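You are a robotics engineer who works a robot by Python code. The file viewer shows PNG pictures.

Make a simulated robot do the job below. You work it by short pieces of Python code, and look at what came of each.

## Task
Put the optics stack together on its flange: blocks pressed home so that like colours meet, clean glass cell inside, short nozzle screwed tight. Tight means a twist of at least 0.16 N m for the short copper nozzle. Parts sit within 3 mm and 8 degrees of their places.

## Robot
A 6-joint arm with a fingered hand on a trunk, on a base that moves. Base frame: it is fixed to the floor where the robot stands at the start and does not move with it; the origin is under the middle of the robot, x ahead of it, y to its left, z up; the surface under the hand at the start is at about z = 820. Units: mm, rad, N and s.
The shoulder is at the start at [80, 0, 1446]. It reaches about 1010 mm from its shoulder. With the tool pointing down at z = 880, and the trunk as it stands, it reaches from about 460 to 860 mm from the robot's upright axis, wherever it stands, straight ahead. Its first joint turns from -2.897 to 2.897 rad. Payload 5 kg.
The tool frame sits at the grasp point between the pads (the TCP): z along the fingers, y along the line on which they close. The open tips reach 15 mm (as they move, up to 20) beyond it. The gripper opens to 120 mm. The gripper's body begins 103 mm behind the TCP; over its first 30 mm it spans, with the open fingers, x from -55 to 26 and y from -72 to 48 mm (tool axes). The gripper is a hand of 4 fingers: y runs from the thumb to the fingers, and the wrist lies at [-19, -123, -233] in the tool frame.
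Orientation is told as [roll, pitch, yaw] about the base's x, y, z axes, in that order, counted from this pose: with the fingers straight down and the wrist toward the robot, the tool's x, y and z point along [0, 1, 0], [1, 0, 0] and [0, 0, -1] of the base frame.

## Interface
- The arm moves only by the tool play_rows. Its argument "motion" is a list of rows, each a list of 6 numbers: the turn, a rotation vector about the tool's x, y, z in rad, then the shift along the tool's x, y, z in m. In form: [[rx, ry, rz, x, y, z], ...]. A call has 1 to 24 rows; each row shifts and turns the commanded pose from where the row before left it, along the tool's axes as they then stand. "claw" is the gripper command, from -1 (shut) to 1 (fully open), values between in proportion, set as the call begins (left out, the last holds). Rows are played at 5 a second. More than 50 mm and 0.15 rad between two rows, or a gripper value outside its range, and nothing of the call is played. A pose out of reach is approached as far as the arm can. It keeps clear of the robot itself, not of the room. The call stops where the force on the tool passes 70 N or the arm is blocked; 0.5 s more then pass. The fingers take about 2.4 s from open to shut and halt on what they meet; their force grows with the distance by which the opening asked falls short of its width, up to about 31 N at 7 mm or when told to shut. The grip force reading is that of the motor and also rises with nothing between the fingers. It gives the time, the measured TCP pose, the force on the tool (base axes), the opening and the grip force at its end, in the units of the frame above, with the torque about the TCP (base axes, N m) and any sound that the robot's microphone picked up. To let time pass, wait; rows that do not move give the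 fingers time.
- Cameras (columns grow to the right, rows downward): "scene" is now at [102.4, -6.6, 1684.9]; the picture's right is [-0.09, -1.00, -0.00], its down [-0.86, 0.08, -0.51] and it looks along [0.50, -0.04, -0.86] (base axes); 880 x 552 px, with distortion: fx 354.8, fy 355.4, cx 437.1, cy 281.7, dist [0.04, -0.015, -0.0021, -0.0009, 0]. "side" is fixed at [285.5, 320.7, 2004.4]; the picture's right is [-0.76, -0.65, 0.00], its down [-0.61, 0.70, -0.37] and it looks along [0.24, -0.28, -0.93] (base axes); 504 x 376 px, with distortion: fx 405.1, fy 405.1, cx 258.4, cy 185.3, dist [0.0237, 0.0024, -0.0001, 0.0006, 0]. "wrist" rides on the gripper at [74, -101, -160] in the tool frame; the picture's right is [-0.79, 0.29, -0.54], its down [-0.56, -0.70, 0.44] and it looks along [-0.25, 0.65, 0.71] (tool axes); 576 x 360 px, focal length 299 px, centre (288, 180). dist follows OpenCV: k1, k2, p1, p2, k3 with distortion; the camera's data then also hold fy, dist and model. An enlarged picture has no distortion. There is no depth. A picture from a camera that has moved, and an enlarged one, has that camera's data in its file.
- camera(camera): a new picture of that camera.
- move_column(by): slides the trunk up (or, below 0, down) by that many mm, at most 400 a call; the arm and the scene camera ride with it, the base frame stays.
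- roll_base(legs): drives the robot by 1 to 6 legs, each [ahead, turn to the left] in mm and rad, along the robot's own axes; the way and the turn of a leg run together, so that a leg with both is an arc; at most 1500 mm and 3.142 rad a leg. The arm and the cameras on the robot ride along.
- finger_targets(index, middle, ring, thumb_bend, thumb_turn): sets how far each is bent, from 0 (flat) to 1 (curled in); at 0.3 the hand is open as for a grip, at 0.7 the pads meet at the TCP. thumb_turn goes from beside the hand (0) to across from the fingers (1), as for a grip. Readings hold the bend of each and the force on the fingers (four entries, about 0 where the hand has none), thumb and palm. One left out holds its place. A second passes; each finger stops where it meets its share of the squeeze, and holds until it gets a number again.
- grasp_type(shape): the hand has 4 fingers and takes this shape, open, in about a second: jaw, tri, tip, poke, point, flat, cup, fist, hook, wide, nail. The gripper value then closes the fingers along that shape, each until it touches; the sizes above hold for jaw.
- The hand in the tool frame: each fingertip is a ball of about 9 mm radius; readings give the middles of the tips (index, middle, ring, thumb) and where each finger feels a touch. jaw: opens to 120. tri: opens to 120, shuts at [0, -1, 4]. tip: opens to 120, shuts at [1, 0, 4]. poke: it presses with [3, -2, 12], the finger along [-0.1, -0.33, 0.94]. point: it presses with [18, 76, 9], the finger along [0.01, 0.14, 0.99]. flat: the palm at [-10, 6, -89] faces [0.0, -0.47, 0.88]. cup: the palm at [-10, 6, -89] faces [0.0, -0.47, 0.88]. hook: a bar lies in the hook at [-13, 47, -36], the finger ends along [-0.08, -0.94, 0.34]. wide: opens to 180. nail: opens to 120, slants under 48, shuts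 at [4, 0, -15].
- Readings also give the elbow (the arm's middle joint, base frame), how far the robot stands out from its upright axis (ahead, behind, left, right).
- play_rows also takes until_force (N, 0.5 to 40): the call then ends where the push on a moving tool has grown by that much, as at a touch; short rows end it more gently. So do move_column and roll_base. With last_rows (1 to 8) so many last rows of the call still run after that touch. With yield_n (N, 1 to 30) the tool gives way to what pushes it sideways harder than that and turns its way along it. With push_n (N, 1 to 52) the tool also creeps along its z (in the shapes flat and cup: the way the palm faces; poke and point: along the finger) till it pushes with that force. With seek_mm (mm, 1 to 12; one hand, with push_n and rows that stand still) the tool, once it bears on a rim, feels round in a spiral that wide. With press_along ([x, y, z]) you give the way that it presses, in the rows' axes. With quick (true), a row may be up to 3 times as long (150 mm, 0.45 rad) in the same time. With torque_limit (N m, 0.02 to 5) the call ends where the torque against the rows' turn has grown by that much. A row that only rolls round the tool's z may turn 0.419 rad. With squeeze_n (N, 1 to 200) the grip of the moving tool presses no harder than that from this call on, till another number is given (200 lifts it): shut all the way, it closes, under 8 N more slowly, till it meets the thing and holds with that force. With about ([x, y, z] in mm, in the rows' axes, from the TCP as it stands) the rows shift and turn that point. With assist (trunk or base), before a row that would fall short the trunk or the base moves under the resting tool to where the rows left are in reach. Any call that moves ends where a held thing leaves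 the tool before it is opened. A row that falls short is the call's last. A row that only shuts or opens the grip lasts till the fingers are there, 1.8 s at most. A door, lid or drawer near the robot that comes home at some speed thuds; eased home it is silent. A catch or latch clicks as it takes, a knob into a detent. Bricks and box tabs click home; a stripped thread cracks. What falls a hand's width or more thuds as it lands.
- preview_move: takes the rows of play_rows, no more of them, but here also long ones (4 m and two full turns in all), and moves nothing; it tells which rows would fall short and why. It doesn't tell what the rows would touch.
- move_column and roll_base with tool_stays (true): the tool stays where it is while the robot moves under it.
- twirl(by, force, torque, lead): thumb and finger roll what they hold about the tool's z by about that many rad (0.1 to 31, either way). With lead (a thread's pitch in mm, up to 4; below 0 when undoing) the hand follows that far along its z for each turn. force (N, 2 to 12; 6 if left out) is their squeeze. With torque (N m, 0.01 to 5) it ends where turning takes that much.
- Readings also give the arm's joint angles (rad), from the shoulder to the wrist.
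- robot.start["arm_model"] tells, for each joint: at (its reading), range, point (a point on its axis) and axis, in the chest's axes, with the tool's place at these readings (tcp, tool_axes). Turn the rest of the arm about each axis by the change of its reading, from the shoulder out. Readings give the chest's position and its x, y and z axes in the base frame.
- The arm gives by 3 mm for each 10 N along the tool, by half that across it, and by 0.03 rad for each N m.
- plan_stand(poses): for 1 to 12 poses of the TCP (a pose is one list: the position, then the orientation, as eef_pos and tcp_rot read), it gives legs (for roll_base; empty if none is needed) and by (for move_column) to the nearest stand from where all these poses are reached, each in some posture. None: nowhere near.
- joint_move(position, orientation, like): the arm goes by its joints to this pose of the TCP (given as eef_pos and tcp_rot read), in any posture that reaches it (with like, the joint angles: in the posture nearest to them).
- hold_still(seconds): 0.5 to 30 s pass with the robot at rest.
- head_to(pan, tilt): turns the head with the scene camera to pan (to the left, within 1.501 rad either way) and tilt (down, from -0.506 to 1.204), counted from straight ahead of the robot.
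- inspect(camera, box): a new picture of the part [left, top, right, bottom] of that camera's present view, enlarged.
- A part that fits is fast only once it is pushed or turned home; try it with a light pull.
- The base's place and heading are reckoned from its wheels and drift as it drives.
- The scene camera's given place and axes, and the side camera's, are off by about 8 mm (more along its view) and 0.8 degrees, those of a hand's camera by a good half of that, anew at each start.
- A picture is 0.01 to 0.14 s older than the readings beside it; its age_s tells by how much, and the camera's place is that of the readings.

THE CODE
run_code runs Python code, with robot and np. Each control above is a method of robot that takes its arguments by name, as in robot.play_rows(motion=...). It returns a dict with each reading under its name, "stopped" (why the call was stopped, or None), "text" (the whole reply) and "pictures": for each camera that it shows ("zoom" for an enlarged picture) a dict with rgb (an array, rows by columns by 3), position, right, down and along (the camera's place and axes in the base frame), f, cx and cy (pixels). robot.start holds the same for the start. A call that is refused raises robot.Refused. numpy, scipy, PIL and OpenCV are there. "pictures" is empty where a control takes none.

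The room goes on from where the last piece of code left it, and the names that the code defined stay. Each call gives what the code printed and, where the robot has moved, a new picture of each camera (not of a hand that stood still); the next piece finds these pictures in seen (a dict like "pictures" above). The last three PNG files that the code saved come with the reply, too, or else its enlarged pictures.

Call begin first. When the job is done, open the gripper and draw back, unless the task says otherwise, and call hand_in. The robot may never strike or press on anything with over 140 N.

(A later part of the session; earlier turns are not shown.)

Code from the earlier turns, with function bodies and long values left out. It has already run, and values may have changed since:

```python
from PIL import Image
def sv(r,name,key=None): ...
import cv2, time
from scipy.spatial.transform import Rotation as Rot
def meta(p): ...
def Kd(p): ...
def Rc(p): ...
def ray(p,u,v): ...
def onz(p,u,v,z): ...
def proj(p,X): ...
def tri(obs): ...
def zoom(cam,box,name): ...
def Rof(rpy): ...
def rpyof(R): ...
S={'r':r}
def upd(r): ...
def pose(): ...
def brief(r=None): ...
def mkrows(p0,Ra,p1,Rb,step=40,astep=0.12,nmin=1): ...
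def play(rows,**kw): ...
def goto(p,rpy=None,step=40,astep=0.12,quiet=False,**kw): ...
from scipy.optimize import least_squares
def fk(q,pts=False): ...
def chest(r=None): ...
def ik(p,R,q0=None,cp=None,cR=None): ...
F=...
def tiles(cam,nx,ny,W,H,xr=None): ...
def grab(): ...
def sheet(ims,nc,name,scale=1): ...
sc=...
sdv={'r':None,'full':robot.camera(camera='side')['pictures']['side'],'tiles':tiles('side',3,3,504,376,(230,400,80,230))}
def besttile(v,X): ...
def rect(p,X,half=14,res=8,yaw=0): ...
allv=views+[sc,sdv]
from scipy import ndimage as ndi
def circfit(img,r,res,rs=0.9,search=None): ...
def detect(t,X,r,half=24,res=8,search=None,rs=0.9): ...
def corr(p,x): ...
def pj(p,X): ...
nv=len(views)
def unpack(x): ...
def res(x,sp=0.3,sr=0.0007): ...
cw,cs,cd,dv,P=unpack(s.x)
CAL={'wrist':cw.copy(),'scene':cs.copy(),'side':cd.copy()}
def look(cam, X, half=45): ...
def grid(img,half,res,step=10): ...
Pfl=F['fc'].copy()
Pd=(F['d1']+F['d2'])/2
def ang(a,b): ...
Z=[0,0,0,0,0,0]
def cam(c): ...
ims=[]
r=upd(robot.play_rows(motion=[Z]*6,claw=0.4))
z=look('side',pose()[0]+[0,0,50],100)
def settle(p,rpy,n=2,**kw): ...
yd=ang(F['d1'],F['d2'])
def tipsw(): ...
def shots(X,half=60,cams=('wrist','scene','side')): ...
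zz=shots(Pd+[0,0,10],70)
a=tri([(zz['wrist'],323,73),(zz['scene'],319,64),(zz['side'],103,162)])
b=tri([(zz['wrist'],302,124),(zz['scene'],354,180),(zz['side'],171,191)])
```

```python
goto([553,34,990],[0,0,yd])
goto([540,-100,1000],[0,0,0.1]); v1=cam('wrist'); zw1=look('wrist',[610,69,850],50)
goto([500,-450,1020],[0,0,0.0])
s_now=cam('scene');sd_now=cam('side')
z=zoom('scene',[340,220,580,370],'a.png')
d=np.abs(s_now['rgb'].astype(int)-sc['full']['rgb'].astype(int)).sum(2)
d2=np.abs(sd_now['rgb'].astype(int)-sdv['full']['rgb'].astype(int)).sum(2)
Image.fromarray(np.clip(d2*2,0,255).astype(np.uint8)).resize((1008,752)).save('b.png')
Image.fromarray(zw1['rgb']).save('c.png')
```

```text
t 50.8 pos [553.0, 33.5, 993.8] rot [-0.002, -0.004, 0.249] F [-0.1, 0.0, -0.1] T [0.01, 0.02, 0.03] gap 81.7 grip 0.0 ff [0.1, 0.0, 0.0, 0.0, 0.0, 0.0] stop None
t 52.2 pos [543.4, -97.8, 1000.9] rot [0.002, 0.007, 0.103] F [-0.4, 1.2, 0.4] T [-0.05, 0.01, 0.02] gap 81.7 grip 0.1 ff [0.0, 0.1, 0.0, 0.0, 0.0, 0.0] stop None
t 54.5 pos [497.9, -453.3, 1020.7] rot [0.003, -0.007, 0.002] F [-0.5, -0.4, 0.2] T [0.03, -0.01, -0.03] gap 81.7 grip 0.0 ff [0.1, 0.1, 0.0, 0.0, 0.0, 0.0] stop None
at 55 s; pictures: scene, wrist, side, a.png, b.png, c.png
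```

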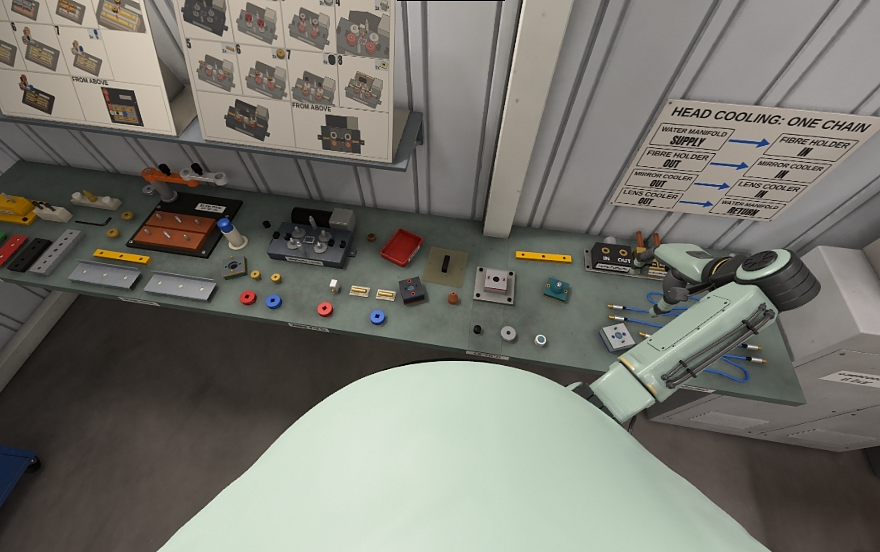

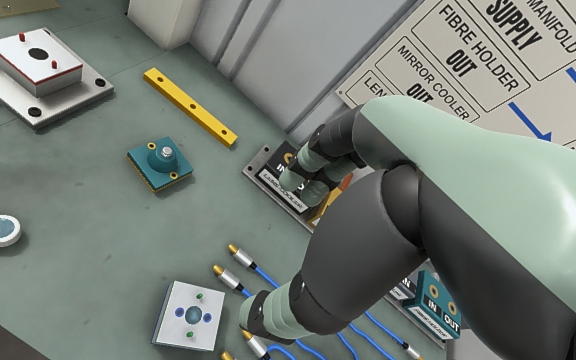

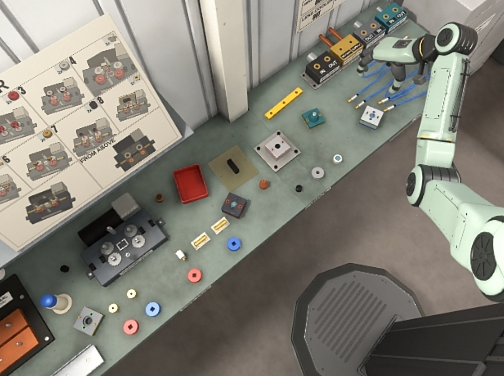

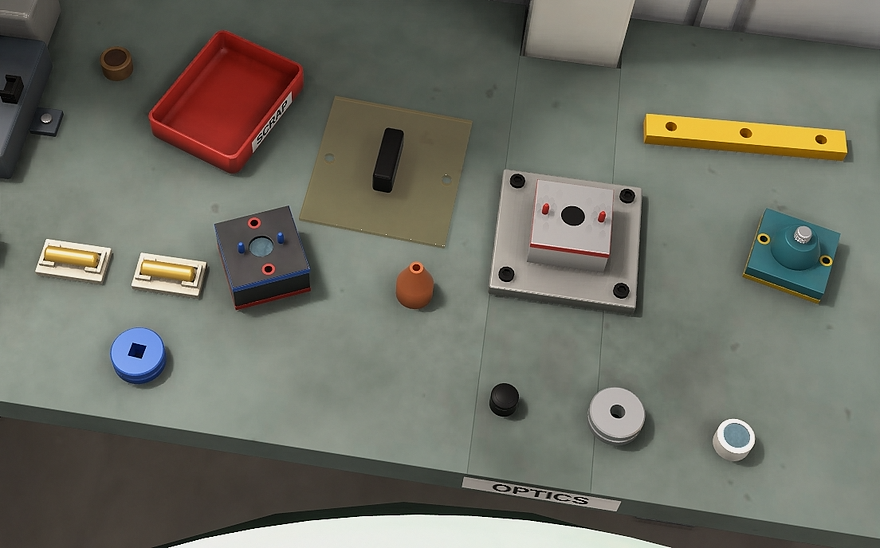

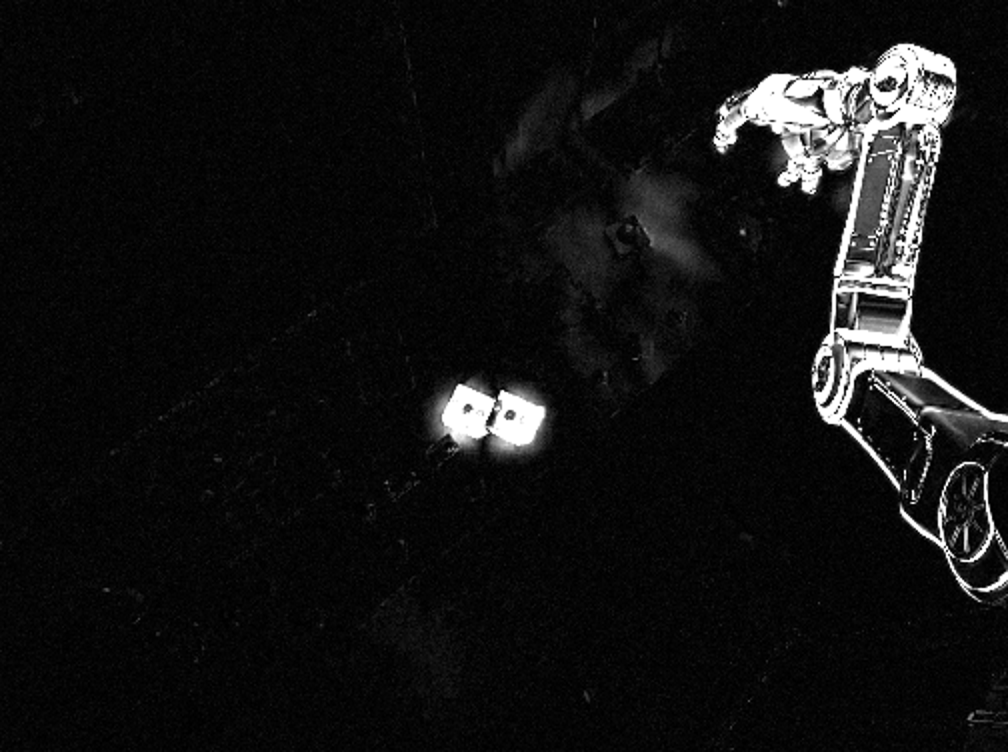

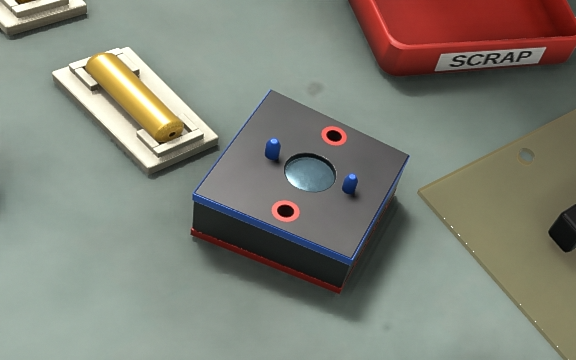

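```python
def rings(p,c,yaw,half,z=None,r=4.7,search=6,vis=None):
    out=[]
    for s_ in (1,-1):
        X=np.array(c,float)+s_*half*np.array([np.cos(yaw),np.sin(yaw),0])
        if z is not None: X[2]=z
        Xd,R,e,vi=detect(p,X,r,half=14,search=search);out.append((Xd,R,e))
        if vis is not None: vis.append(vi)
    a,b=out[0][0],out[1][0]
    print('  c',(a+b)/2,'yaw %.4f'%ang(a,b),'sep %.2f'%np.linalg.norm(a-b),'R,e',[(round(float(o[1]),2),round(float(o[2]),2)) for o in out])
    return (a+b)/2,ang(a,b)
g=np.array([609.8,69,855.05])
for p in [zw1,look('scene',g),look('side',g)]: Pd,yd=rings(p,g,0.284,21)
goto([Pd[0],Pd[1],1000],[0,0,yd])
settle(np.array([Pd[0],Pd[1],900]),[0,0,yd])
zz=shots(Pd+[0,0,10],60)
for c in zz: rings(zz[c],Pd,yd,21)
```

```text
c [610.17  68.69 855.05] yaw 0.2863 sep 42.03 R,e [(4.75, 0.03), (4.74, 0.03)]
  c [608.94  69.13 855.05] yaw 0.2854 sep 42.00 R,e [(4.68, 0.01), (4.68, 0.01)]
  c [608.72  69.03 855.05] yaw 0.2852 sep 42.05 R,e [(4.7, 0.02), (4.7, 0.02)]
t 58.0 pos [608.7, 69.2, 994.1] rot [-0.005, 0.003, 0.281] F [-0.1, 0.0, -0.7] T [-0.05, -0.01, 0.01] gap 81.7 grip 0.1 ff [0.0, 0.1, 0.0, 0.1, 0.0, 0.0] stop None
t 59.6 pos [608.8, 68.4, 900.5] rot [0.005, -0.002, 0.283] F [0.0, -0.6, 0.7] T [0.05, -0.03, 0.03] gap 81.7 grip 0.0 ff [0.0, 0.1, 0.1, 0.0, 0.0, 0.0] stop None
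  c [608.36  69.15 855.05] yaw 0.2852 sep 42.18 R,e [(4.8, 0.03), (4.78, 0.03)]
  c [603.91  67.67 855.05] yaw 0.2865 sep 41.06 R,e [(4.53, 0.43), (4.83, 0.49)]
  c [608.94  68.95 855.05] yaw 0.2854 sep 42.02 R,e [(4.72, 0.02), (4.7, 0.02)]
at 60 s; pictures: scene, wrist, side, a.png, b.png, c.png
```

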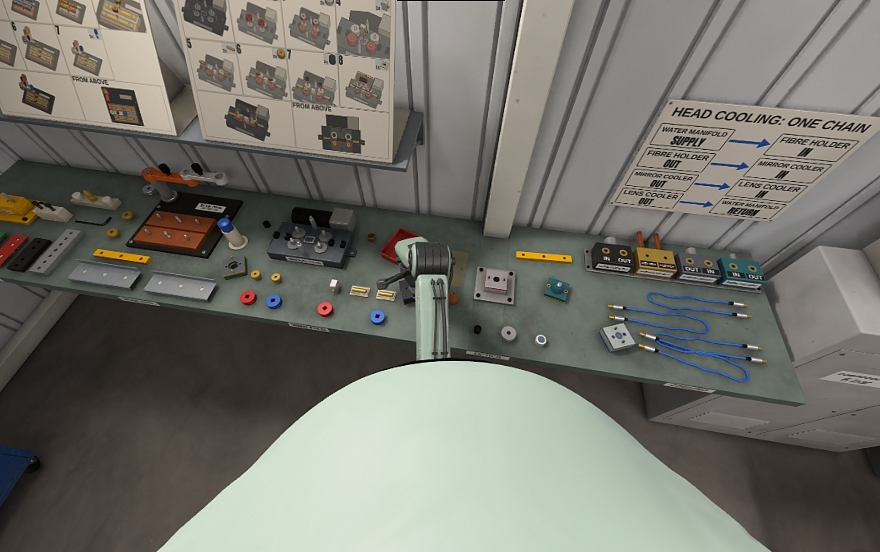

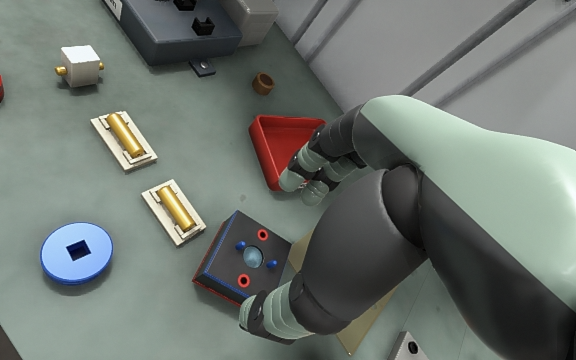

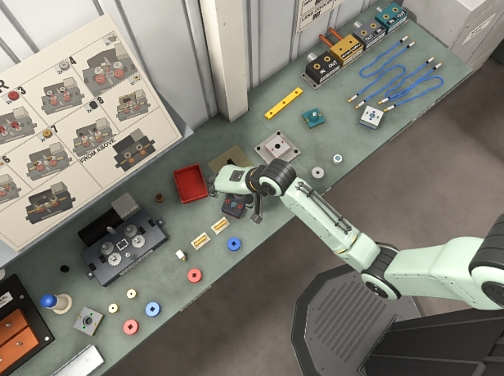

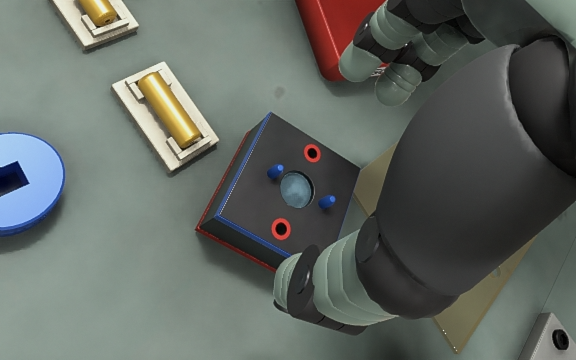

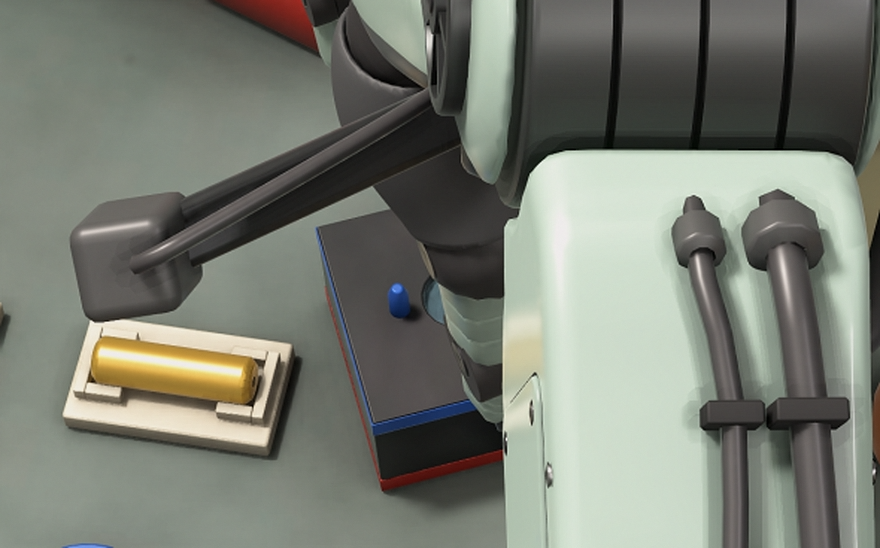

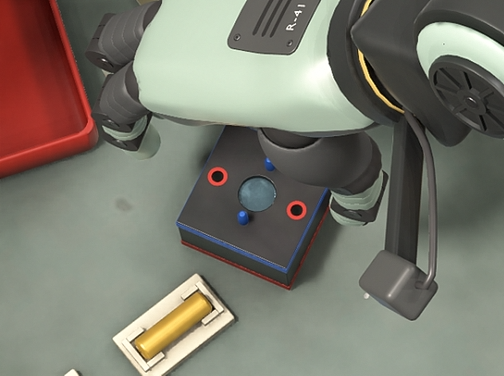

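```python
r=goto([Pd[0],Pd[1],843.5],[0,0,yd],step=10,until_force=5)
zw=look('wrist',Pd,50);c_,y_=rings(zw,Pd,yd,21)
if not r['stopped'] and np.linalg.norm(c_-Pd)<3:
    r=upd(robot.play_rows(motion=[Z]*3,claw=0.05));brief()
    r=upd(robot.play_rows(motion=[Z]*6,claw=-1));print(r['text'])
zz=shots(Pd,50,('wrist','side'))
for c in zz: rings(zz[c],Pd,yd,21)
```

```text
t 62.2 pos [609.0, 67.8, 843.9] rot [-0.003, 0.003, 0.286] F [0.2, 0.5, -0.3] T [0.01, 0.0, -0.02] gap 81.7 grip 0.0 ff [0.0, 0.0, 0.0, 0.0, 0.0, 0.1] stop None
  c [608.03  69.75 855.05] yaw 0.2853 sep 41.80 R,e [(4.75, 0.03), (4.74, 0.02)]
t 63.6 pos [608.8, 67.8, 843.9] rot [-0.003, 0.003, 0.286] F [-0.9, 0.7, 0.4] T [0.01, 0.02, -0.04] gap 63.2 grip 0.2 ff [0.0, 0.0, 0.1, 0.0, 0.0, 0.0] stop None
clock: 65.6
eef_pos: [608.8, 67.6, 843.8]
tcp_rot: [-0.003, 0.004, 0.284]
contact_force: [-0.7, 0.1, -0.6]
mean force: [-0.06, 0.02, -0.12]
torque: [0.0, 0.04, -0.01]
finger_gap: 47.2
grip_force: 31.4
shape: tri
bend: [0.53, 0.53, 1.0, 0.55, 1.0]
finger forces: [14.8, 15.2, 0.1, 0.0, 30.1, 0.1]
fingertips: [[11.2, 34.1, 5.0], [-11.1, 34.4, 5.0], [-33.2, -5.9, -78.0], [0.2, -36.3, 3.2]]
touch: [[10.9, 28.5, 4.9], [-11.5, 27.2, 4.5], -, [0.0, -30.3, 3.5]]
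joint angles: [-0.037, 0.094, 0.0, 1.686, 0.157, -1.157, -0.265]
elbow: [155.8, 3.2, 1044.4]
joints allow a turn about the tool's z of: [2.967, -2.443]
trunk travel left (down, up): [-725.0, 115.0]
robot x, y, heading: [-2.8, 0.4, 0.001]
stands out: [690.0, 296.0, 338.0, 338.0]
chest position: [0.3, 1.1, 1445.3]
chest axes: [[1.0, 0.0, -0.0001], [0.0, 1.0, 0.0], [0.0001, 0.0, 1.0]]
head pan, tilt: [0.0, 0.998]
  c [608.09  69.78 855.05] yaw 0.2844 sep 41.79 R,e [(4.75, 0.04), (4.73, 0.04)]
  c [608.27  66.   855.05] yaw 0.4067 sep 45.03 R,e [(4.62, 0.21), (4.8, 0.39)]
at 66 s; pictures: scene, wrist, side, a.png, b.png
```

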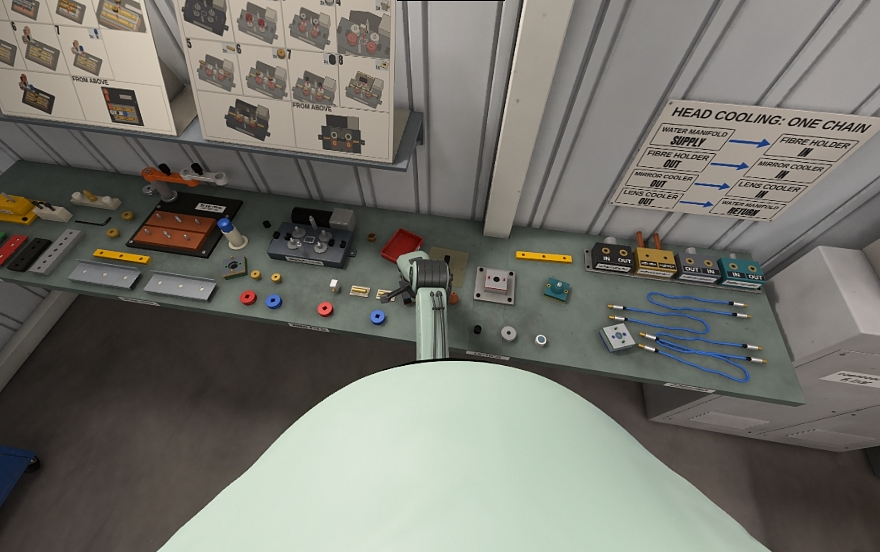

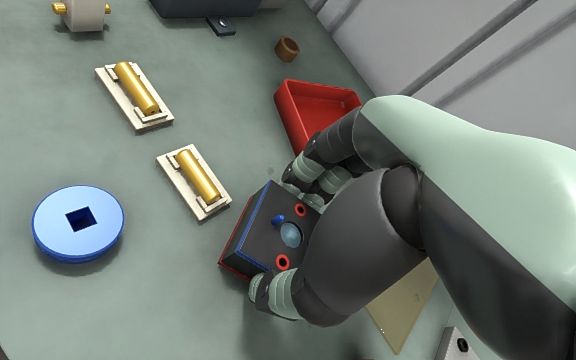

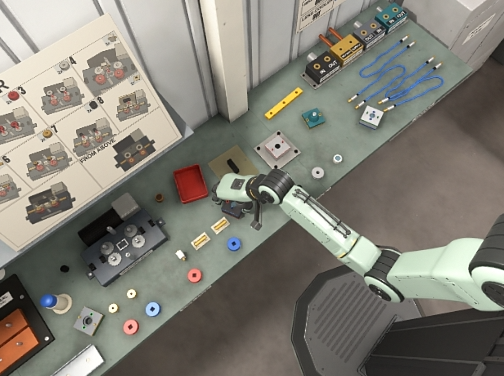

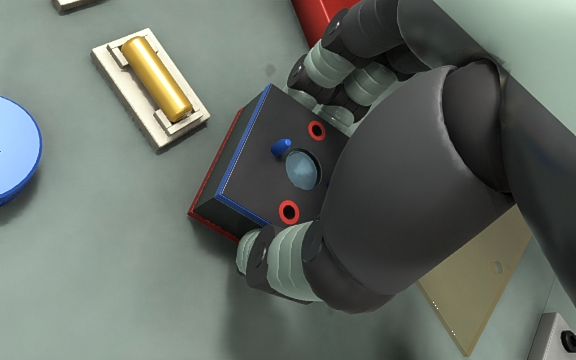

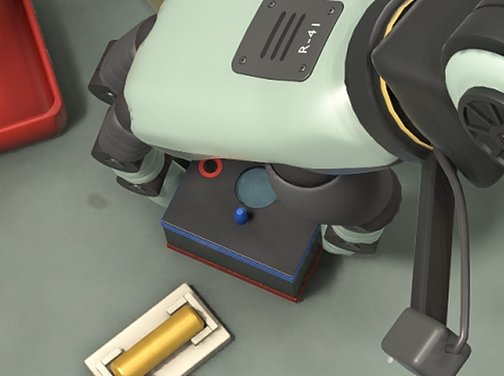

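```python
def Rz(a): return Rot.from_euler('z',a).as_matrix()
def seg(a,b,n=None):
    a=np.array(a,float);b=np.array(b,float);L=np.linalg.norm(b-a);n=n or max(3,int(L/1.5))
    return [(a+(b-a)*t,(b-a)/L) for t in np.linspace(0,1,n)]
def circ(c,r,n=24):
    return [(np.array(c,float)+r*np.array([np.cos(t),np.sin(t),0]),np.array([-np.sin(t),np.cos(t),0])) for t in np.linspace(0,2*np.pi,n,endpoint=False)]
def edgefit(pics,models,c,R,free=(0,1,2,3,4,5),wins=(2.0,1.2,0.7,0.5),name=None,prior=None):
    # pics: list of corrected pictures; models: list of point lists in the part's frame
    c=np.array(c,float);R=R.copy();free=list(free)
    Is=[cv2.GaussianBlur(p['rgb'].astype(np.float32),(0,0),0.8) for p in pics]
    for w in wins:
        data=[]
        for p,I,m in zip(pics,Is,models):
            Pm=np.array([a for a,b in m]);T=np.array([b for a,b in m])
            X=Pm@R.T+c;u=pj(p,X);t=pj(p,X+0.1*T@R.T)-u;t/=np.linalg.norm(t,axis=1)[:,None];n=np.c_[-t[:,1],t[:,0]]
            sc_=p['f']/np.mean((X-p['position'])@p['along']);ss=np.arange(-w*sc_,w*sc_+.01,0.25)
            Q=u[:,None]+n[:,None]*ss[None,:,None]
            pr=np.stack([ndi.map_coordinates(I[...,k],[Q[...,1],Q[...,0]],order=1,mode='nearest') for k in range(3)],-1)
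            g=np.linalg.norm(np.gradient(pr,axis=1),axis=2)*4;j=g.argmax(1);gm=g.max(1)
            H,W=I.shape[:2]
            ok=(j>1)&(j<len(ss)-2)&(gm>3.5)&(u[:,0]>3)&(u[:,1]>3)&(u[:,0]<W-4)&(u[:,1]<H-4)
            wg=np.clip(g-0.7*gm[:,None],0,None)*(np.abs(ss[None]-ss[j][:,None])<2.5)+1e-12;off=(wg*ss).sum(1)/wg.sum(1)
            data.append((p,Pm[ok],(u+n*off[:,None])[ok],n[ok],sc_))
        def ap(x):
            v=np.zeros(6);v[free]=x;return c+v[:3],Rot.from_rotvec(v[3:]/50).as_matrix()@R
        def f(x):
            c2,R2=ap(x)
            return np.concatenate([((pj(p,Pm@R2.T+c2)-E)*n).sum(1)/s_ for p,Pm,E,n,s_ in data]+[x*0.01])
        s=least_squares(f,np.zeros(len(free)),loss='cauchy',f_scale=max(0.08,w/8));c,R=ap(s.x)
    if name:
        ims=[]
        for (p,Pm,E,n,s_),m in zip(data,models):
            im=cv2.resize(p['rgb'],None,fx=2,fy=2,interpolation=cv2.INTER_CUBIC) if p['rgb'].shape[1]<700 else p['rgb'].copy();k=im.shape[1]/p['rgb'].shape[1]
            for u in pj(p,np.array([a for a,b in m])@R.T+c): cv2.circle(im,tuple(int(x) for x in ((u+.5)*k-.5)*16),14,(255,0,255),-1,cv2.LINE_AA,4)
            ims.append(im)
        sheet(ims,1,name)
    e=np.abs(s.fun[:-len(free)])
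    print('  fit c',c,'rpy',np.round(Rot.from_matrix(R).as_euler('xyz'),4).tolist(),'n',len(e),'/',sum(len(m) for m in models),'inl',int((e<0.15).sum()),'med %.3f'%np.median(e))
    return c,R
# part frame: origin = middle of top face; x along the tool's y (thumb -> fingers), y = tool's x, z up
def heldmodel(h,ringxy,lens=9.0):
    a=29.2
    m=seg([-27,a,-h],[27,a,-h])+seg([-a,27,-h],[-a,16,-h])+seg([-27,29,0],[27,29,0])+seg([29,27,0],[29,-5,0])+seg([-29,27,0],[-29,12,0])
    for q in ringxy: m+=circ([q[0],q[1],0],4.7)
    if lens: m+=circ([0,0,0],lens,36)
    return m
def intool(c,R):
    p,Rt=pose();return Rt.T@(c-p),Rt.T@R
MD=heldmodel(34.3,[(21,0),(-21,0)])
c,R=edgefit([zz['wrist']],[MD],[608.1,69.8,855.05],Rz(0.2844),name='a.png');H0=intool(c,R);print(H0[0])
r=goto(pose()[0]+[0,0,25],step=6);r=goto([608,68,960],[0,0,yd],step=25)
def held(H,M,name=None,**kw):
    p,Rt=pose();c=p+Rt@H[0];R=Rt@H[1]
    z=look('wrist',c+[0,0,-10],45)
    c,R=edgefit([z],[M],c,R,name=name,**kw);Hn=intool(c,R)
    print('  in tool',Hn[0],'change',Hn[0]-H[0],np.round(Rot.from_matrix(Hn[1]@H[1].T).as_rotvec(),4).tolist())
    return Hn
H=held(H0,MD,'b.png')
print(robot.hold_still(seconds=1.5)['contact_force'])
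```

```text
fit c [610.39  68.8  851.81] rpy [0.0169, -0.0141, 0.2946] n 175 / 194 inl 121 med 0.091
[ 0.68  1.83 -8.02]
t 66.9 pos [608.9, 67.3, 869.3] rot [-0.003, 0.003, 0.284] F [-0.1, -0.3, -2.3] T [-0.01, -0.01, -0.02] gap 47.0 grip 30.6 ff [14.6, 15.2, 0.0, 0.0, 29.8, 0.0] stop None
t 68.2 pos [607.2, 70.4, 959.3] rot [-0.005, 0.003, 0.284] F [-1.0, 0.4, -2.6] T [0.01, 0.01, 0.01] gap 47.0 grip 31.1 ff [14.6, 15.1, 0.0, 0.0, 29.9, 0.0] stop None
  fit c [608.14  71.26 966.73] rpy [0.0124, -0.0292, 0.2964] n 173 / 194 inl 142 med 0.073
  in tool [ 0.52  1.12 -7.44] change [-0.15 -0.71  0.58] [-0.0142, -0.0023, -0.0016]
[-0.5, -0.5, -3.4]
at 70 s; pictures: scene, wrist, side, a.png, b.png
```

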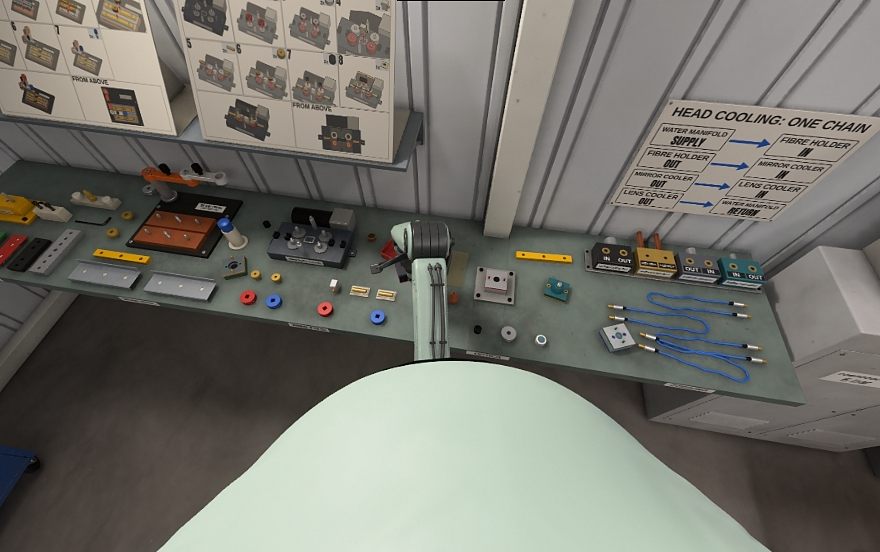

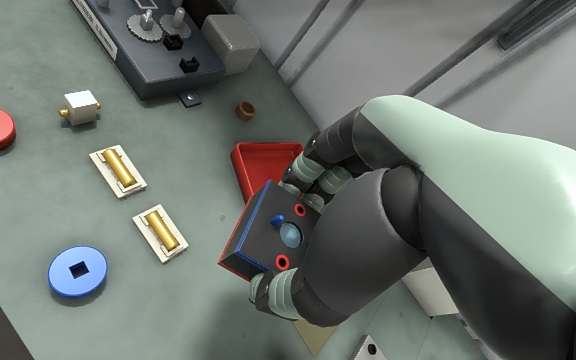

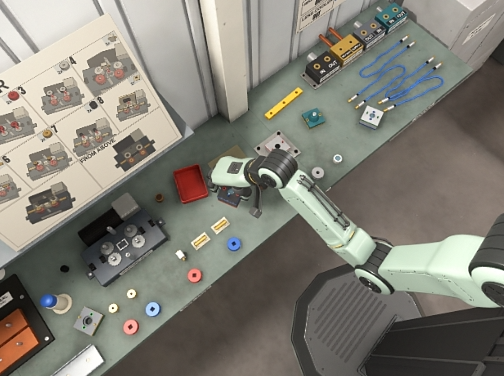

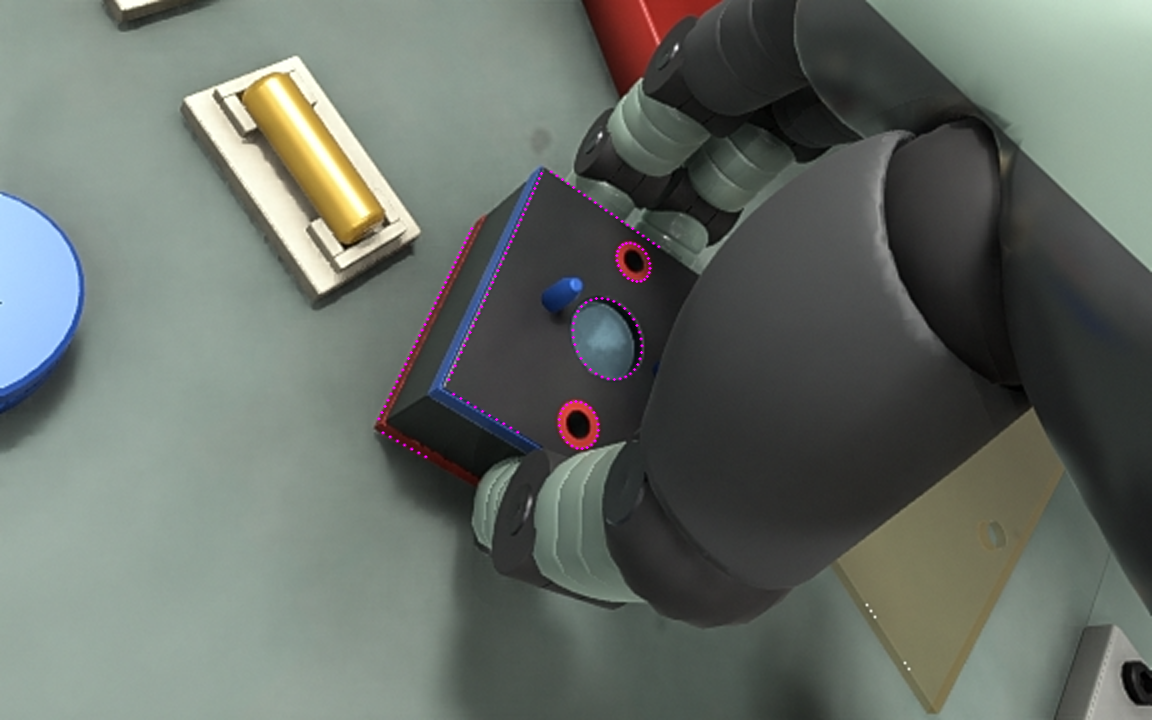

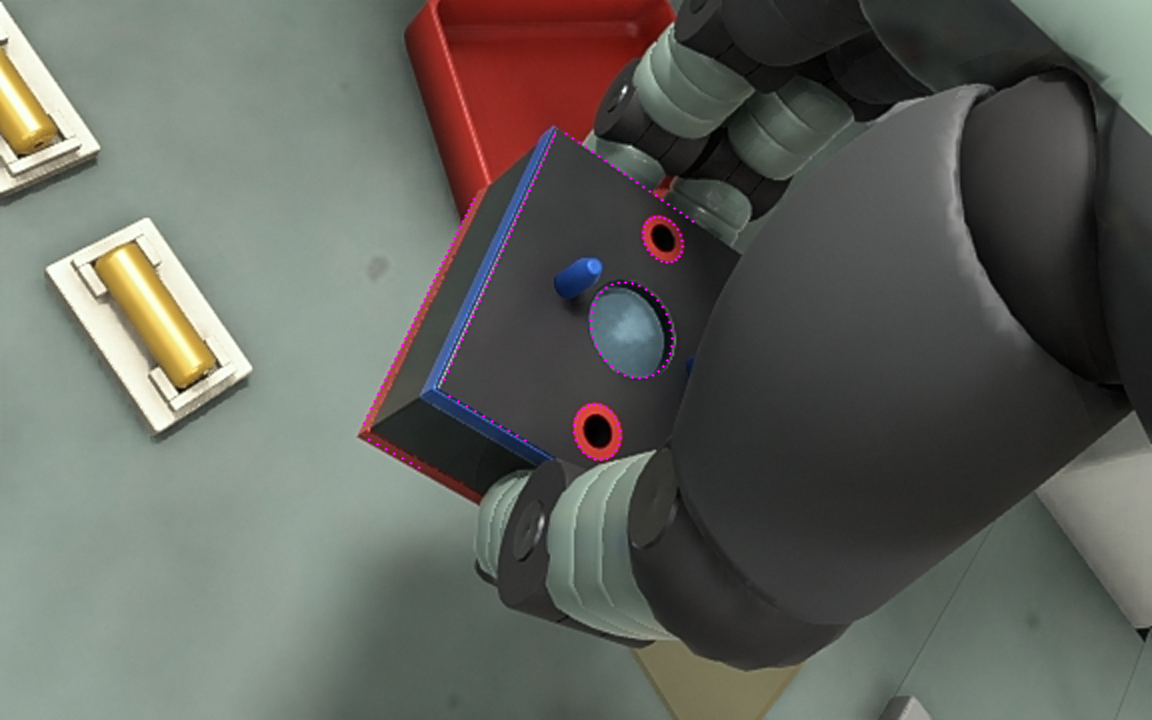

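```python
def ringmodel(ringxy,r=4.72,lens=None):
    m=[]
    for q in ringxy: m+=circ([q[0],q[1],0],r,48)
    return m
def tool_of(p):
    # tool pose that goes with a corrected wrist picture
    Rt=Rc(p)@CT[1].T;return np.array(p['position'])-Rt@CT[0],Rt
w=cam('wrist');CT=intool(np.array(w['position']),Rc(w));print(CT)
def intool_p(p,c,R):
    t,Rt=tool_of(p);return Rt.T@(c-t),Rt.T@R
def canon(p,box=(200,160,340,300),k=5):
    u=box[0]+np.arange((box[2]-box[0])*k)/k;v=box[1]+np.arange((box[3]-box[1])*k)/k;U,V=np.meshgrid(u,v)
    return cv2.remap(p['rgb'],((U-288)/299.3*p['f']+p['cx']).astype(np.float32),((V-180)/299.3*p['f']+p['cy']).astype(np.float32),cv2.INTER_CUBIC)
def ringpose(p,c,R,ringxy,r=4.72):
    # position and yaw from the two ring centres (spacing known), tilt as given
    c=np.array(c,float);R=R.copy()
    for it in range(2):
        uv=[]
        for q in ringxy:
            Xd,Rr,e,_=detect(p,c+R@[q[0],q[1],0],r,half=12,search=4);uv.append(pj(p,Xd))
            if e>0.12: print('  poor ring',Rr,e)
        Q=np.array([[q[0],q[1],0] for q in ringxy],float)
        s=least_squares(lambda x:(pj(p,Q@(Rz(x[3]/50)@R).T+c+x[:3])-np.array(uv)).ravel(),np.zeros(4))
        c=c+s.x[:3];R=Rz(s.x[3]/50)@R
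    return c,R
RD=[(21,0),(-21,0)]
ref=zz['wrist']
c,R=ringpose(ref,[608.1,69.8,855.05],Rz(0.2844),RD);print(c,Rot.from_matrix(R).as_euler('xyz'));H0=intool_p(ref,c,R);print(H0)
def held(H,RX,r=4.72):
    p,Rt=pose();z=look('wrist',p+Rt@H[0]+[0,0,-10],45);p,Rt=tool_of(z)
    c,R=ringpose(z,p+Rt@H[0],Rt@H[1],RX,r);Hn=intool_p(z,c,R)
    print('  in tool',Hn[0],'change',Hn[0]-H[0],np.round(Rot.from_matrix(Hn[1]@H[1].T).as_rotvec(),4).tolist())
    return Hn,z
H,z=held(H0,RD)
A=canon(ref);B=canon(z)
sheet([A,np.clip(np.abs(A.astype(int)-B)*3,0,255).astype(np.uint8)],2,'a.png')
```

```text
(array([  74.66, -104.15, -167.98]), array([[-0.79, -0.55, -0.26],
       [ 0.29, -0.71,  0.65],
       [-0.54,  0.44,  0.72]]))
[608.7   69.57 854.25] [0.   0.   0.28]
(array([  1.97,  -0.28, -10.6 ]), array([[ 0.  ,  1.  , -0.01],
       [ 1.  , -0.  , -0.  ],
       [-0.  , -0.  , -1.  ]]))
  in tool [  2.07  -0.54 -10.64] change [ 0.1  -0.25 -0.03] [-0.0, -0.0, -0.0008]
at 70 s; pictures: a.png
```

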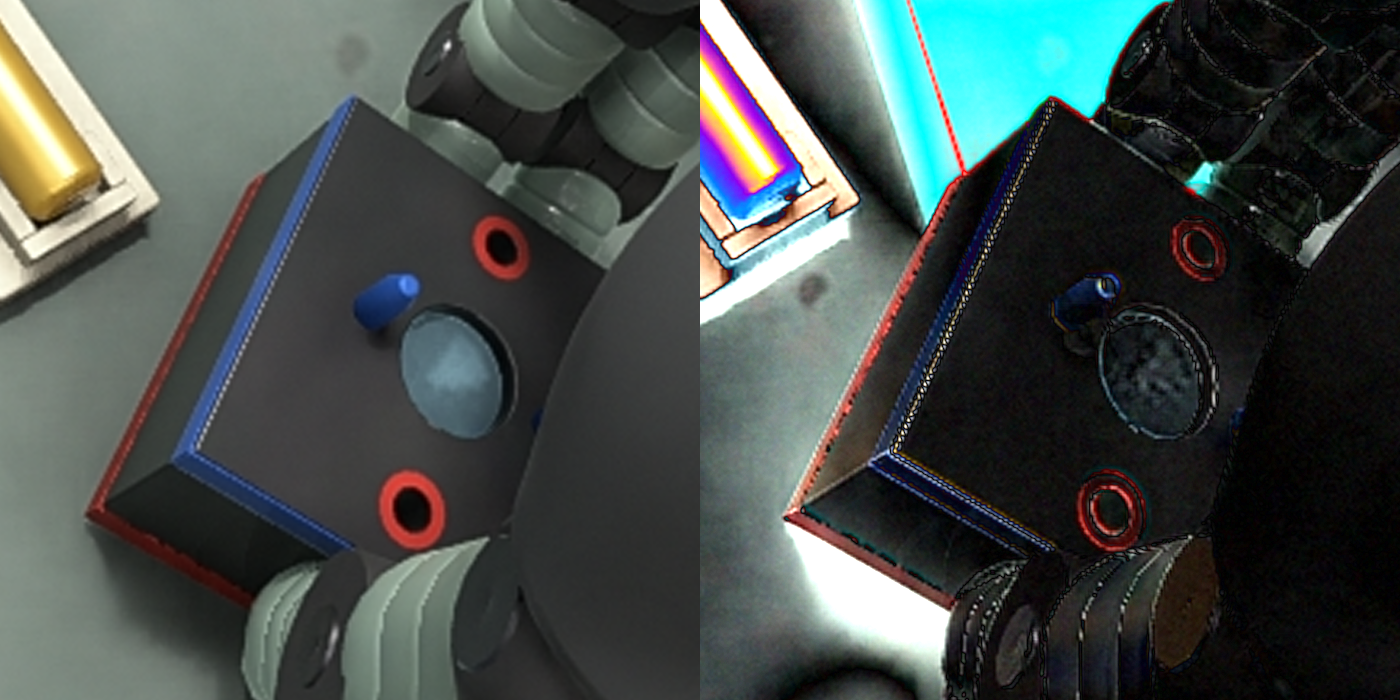

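```python
def vp(i,X):
    v=allv[i];m,t=besttile(v,X)
    return (corr(t,cw+dv[i] if i<nv else (cs if i==nv else cd)) if m>15 else None)
ims=[];ob={1:[],-1:[]}
for i in [1,3,4,8,9,12,13]:
    for s_ in (1,-1):
        X=Pfl+Rz(-0.165)@[0,21*s_,11]
        p=vp(i,X)
        if p is None: ims.append(np.zeros((168,168,3),np.uint8));continue
        im,_=rect(p,X,7,12,-0.165);ims.append(grid(im,7,12,2))
sheet(ims,8,'a.png')
Mf=seg([29,-25,0],[29,25,0])+seg([-25,29,0],[25,29,0])+seg([-25,-29,0],[25,-29,0])+seg([-29,-25,0],[-29,25,0])+circ([0,0,0],8.7,48)
for i in [1,3,8,12,13]:
    edgefit([vp(i,Pfl)],[Mf],Pfl,Rz(-0.165),free=(0,1,5),wins=(1,0.6))
```

```text
fit c [ 630.38 -163.89  861.04] rpy [0.0, 0.0, -0.168] n 156 / 180 inl 74 med 0.154
  fit c [ 630.48 -164.09  861.04] rpy [0.0, 0.0, -0.1685] n 176 / 180 inl 89 med 0.139
  fit c [ 630.56 -164.06  861.04] rpy [0.0, 0.0, -0.1698] n 167 / 180 inl 83 med 0.156
  fit c [ 630.24 -164.13  861.04] rpy [0.0, 0.0, -0.1688] n 151 / 180 inl 91 med 0.120
  fit c [ 630.46 -163.76  861.04] rpy [0.0, 0.0, -0.1673] n 162 / 180 inl 106 med 0.079
at 70 s; pictures: a.png
```

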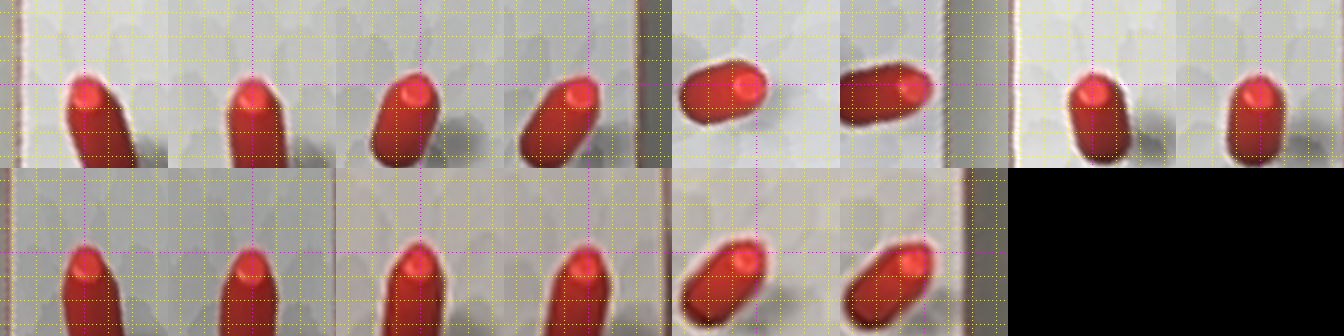

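```python
YF=-0.168;Pfl=np.array([630.6,-164.1,860.7])
def toolfor(c,Rb,H):
    Rt=Rb@H[1].T;return np.array(c,float)-Rt@H[0],rpyof(Rt)
Rb=Rz(YF+np.pi/2)
pt_,o=toolfor(Pfl+[0,0,34.4+18],Rb,H);print(pt_,o,ik(pt_+[0,0,55],Rof(o)),ik(pt_,Rof(o)))
goto([pt_[0],pt_[1],955],o,step=25,astep=0.1)
settle(pt_,o,step=15)
H,z=held(H,RD)
zz=shots(Pfl+[0,0,20],65)
```

```text
[ 632.77 -163.97  902.47] [-0.   0.   1.4] (array([ 0.48,  0.66,  0.  ,  1.14,  0.66, -1.94, -1.68]), np.float64(1.8697649264786127e-11)) (array([ 0.48,  0.66,  0.  ,  1.  ,  0.63, -1.82, -1.78]), np.float64(1.345920364594341e-10))
t 72.5 pos [636.0, -165.9, 954.9] rot [-0.007, -0.007, 1.404] F [-0.8, -0.2, -2.7] T [0.0, 0.05, 0.02] gap 46.5 grip 30.8 ff [14.8, 15.2, 0.0, 0.1, 29.8, 0.0] stop None
t 74.3 pos [635.7, -162.4, 904.4] rot [-0.004, 0.001, 1.396] F [0.0, -0.2, -3.6] T [0.0, -0.04, 0.01] gap 46.5 grip 30.9 ff [15.1, 14.5, 0.0, 0.0, 29.6, 0.0] stop None
  in tool [  1.99  -0.57 -10.38] change [-0.07 -0.03  0.25] [0.0001, 0.0, 0.0077]
at 74 s; pictures: scene, wrist, side, a.png, b.png, c.png
```

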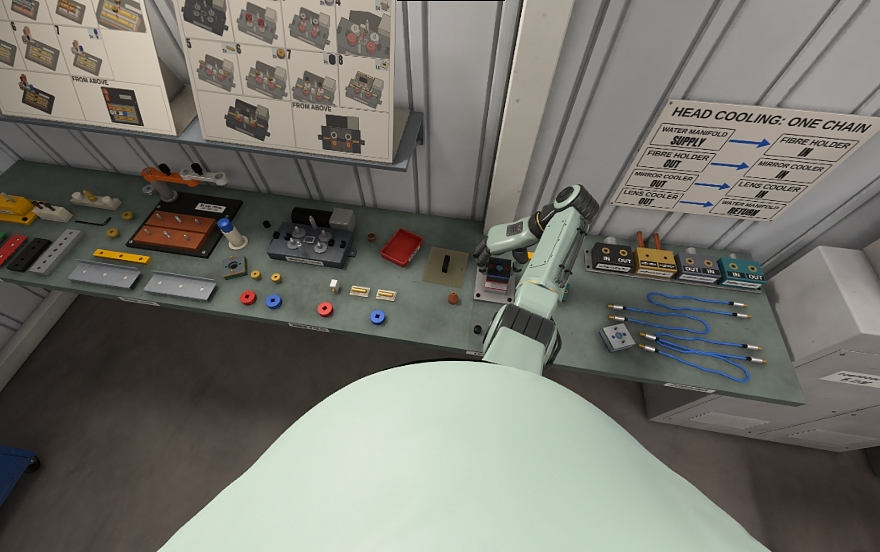

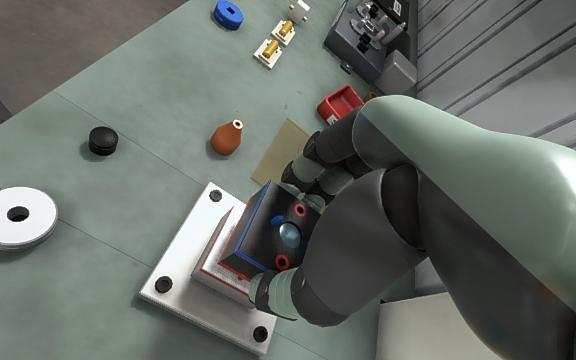

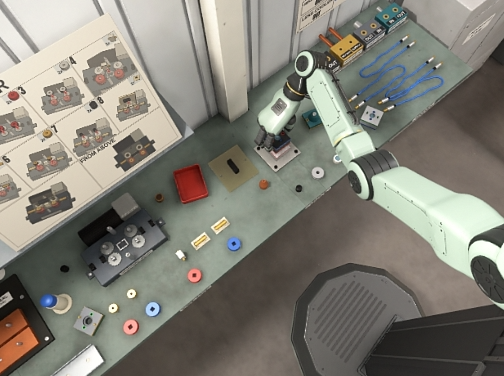

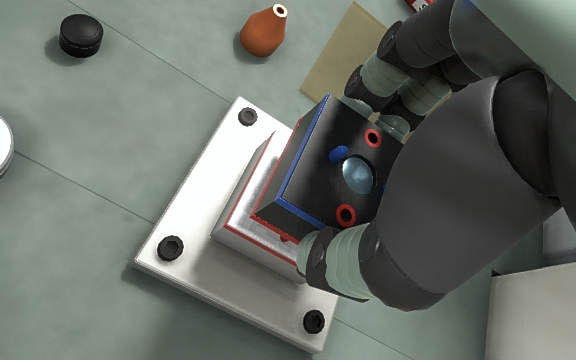

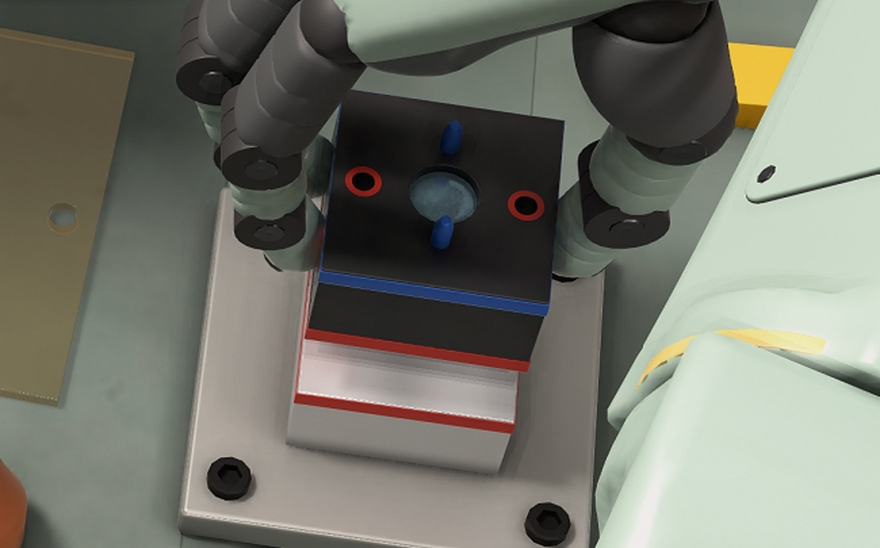

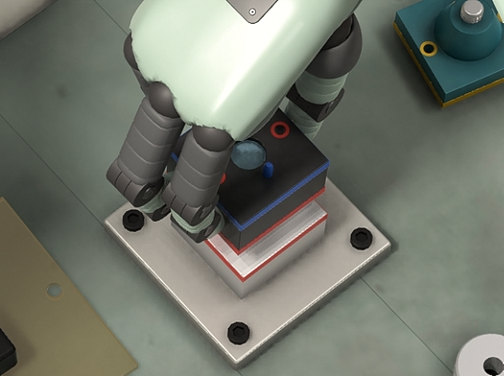

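```python
def bolt(p,X):
    img,P=rect(p,X,13,8);g=cv2.GaussianBlur(img.astype(np.float32).mean(2),(0,0),1)
    n=g.shape[0];Y,Xx=np.mgrid[:n,:n];d=np.hypot(Y-n/2,Xx-n/2)/8
    lo=np.median(g[d<4]);hi=np.percentile(g[(d>8)&(d<11)],60)
    if hi-lo<35 or lo>110: return None
    m=ndi.binary_fill_holes(g<lo+0.42*(hi-lo));lab,k=ndi.label(ndi.binary_opening(m,iterations=4));l=lab[n//2,n//2]
    if l==0: return None
    m=lab==l;A=m.sum()/64
    if m[0].any() or m[-1].any() or m[:,0].any() or m[:,-1].any() or not 95<A<175: return None
    hull=cv2.convexHull(np.argwhere(m)[:,::-1].astype(np.int32))
    if cv2.contourArea(hull)>1.02*m.sum(): return None
    return P[m].mean(0),A
BOLT={}
for k,(a,b) in {'a':(1,1),'b':(1,-1),'c':(-1,-1),'d':(-1,1)}.items():
    X=Pfl+Rz(YF)@[43*a,43*b,-28]
    for it in range(2):
        ob=[]
        for i in range(len(allv)):
            p=vp(i,X)
            if p is None: continue
            q=bolt(p,X)
            if q is not None: ob.append((p,*pj(p,q[0])))
        X,e=tri(ob)
        ob=[o for o,ee in zip(ob,e) if ee<max(0.3,2*np.median(e))];X,e=tri(ob)
    BOLT[k]=X;print(k,X,Rz(-YF)@(X-Pfl),np.round(e,2))
def register(p,verbose=True):
    ob=[]
    for k,X in BOLT.items():
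        u=pj(p,X);Hh,W=p['rgb'].shape[:2]
        if min(u[0],u[1],W-u[0],Hh-u[1])<12: continue
        q=bolt(p,X)
        if q is not None and np.linalg.norm(q[0]-X)<4: ob.append((X,pj(p,q[0])))
    if not ob:
        print('  no bolts');return p
    def f(x):
        q=corr(p,x)
        return np.concatenate([(pj(q,X)-u)/p['f']*np.linalg.norm(X-p['position'])/0.12 for X,u in ob]+[x/([.002]*3+[.7]*3)])
    s=least_squares(f,np.zeros(6),x_scale=[.002]*3+[.7]*3)
    if verbose: print('  reg',len(ob),np.round(s.x[:3],4).tolist(),s.x[3:],'res',np.round(s.fun[:-6]*0.12,2).tolist())
    return corr(p,s.x)
def worldpose(zz,H,RX,r=4.72):
    p,Rt=pose();c=p+Rt@H[0];R=Rt@H[1];ob=[];reg={}
    for k,z in zz.items():
        q=reg[k]=register(z)
        for xy in RX:
            X=c+R@[xy[0],xy[1],0];Xd,Rr,e,_=detect(q,X,r,half=12,search=4)
            if e<0.1 and abs(Rr-r)<0.3: ob.append((k,q,np.array([xy[0],xy[1],0.]),pj(q,Xd)))
    def f(x): return np.concatenate([(pj(q,Rz(x[3]/50)@R@Q+c+x[:3])-u)/q['f']*np.linalg.norm(c-q['position']) for k,q,Q,u in ob]+[x*0.03])
    s=least_squares(f,np.zeros(4));c2=c+s.x[:3];R2=Rz(s.x[3]/50)@R
    print('  by readings',c,' by sight',c2,'rpy',np.round(Rot.from_matrix(R2).as_euler('xyz'),4).tolist(),[o[0] for o in ob],np.round(s.fun[:-4],2).tolist())
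    return c2,R2
c,R=worldpose(zz,H,RD)
print('bottom off',c+R@[0,0,-34.4]-Pfl)
```

```text
a [ 680.48 -129.15  834.45] [ 43.33  42.79 -26.25] [0.1  0.17 0.03 0.05 0.15 0.04 0.1  0.14 0.08 0.09 0.1 ]
b [ 665.92 -213.87  834.48] [ 43.15 -43.16 -26.22] [0.06 0.04 0.01 0.13 0.01 0.06 0.11 0.07 0.05 0.12 0.07 0.05]
c [ 581.23 -199.48  834.11] [-42.76 -43.14 -26.59] [0.1  0.11 0.08 0.02 0.18 0.08 0.09 0.1  0.11 0.27 0.09 0.07]
d [ 595.67 -114.74  834.34] [-42.69  42.82 -26.36] [0.08 0.09 0.1  0.07 0.15 0.14 0.05 0.14 0.09 0.22 0.15 0.11]
  reg 3 [-0.0012, 0.0006, -0.0013] [ 0.23 -0.02  0.54] res [0.09, 0.01, -0.03, -0.12, -0.06, 0.12]
  reg 1 [0.0003, -0.0003, -0.0] [-0.04 -0.03  0.01] res [-0.0, -0.0]
  reg 3 [0.0, 0.0, -0.0] [ 0.03  0.02 -0.17] res [-0.07, -0.03, 0.03, 0.01, 0.04, 0.01]
  by readings [ 633.6  -162.59  914.78]  by sight [ 634.49 -164.65  914.04] rpy [0.001, -0.0033, 1.3897] ['wrist', 'wrist', 'scene', 'scene', 'side'] [0.08, -0.01, 0.08, 0.0, 0.05, 0.08, 0.06, 0.05, -0.03, 0.09]
bottom off [ 3.87 -0.44 18.92]
at 74 s; pictures: none, as the robot has not moved
```

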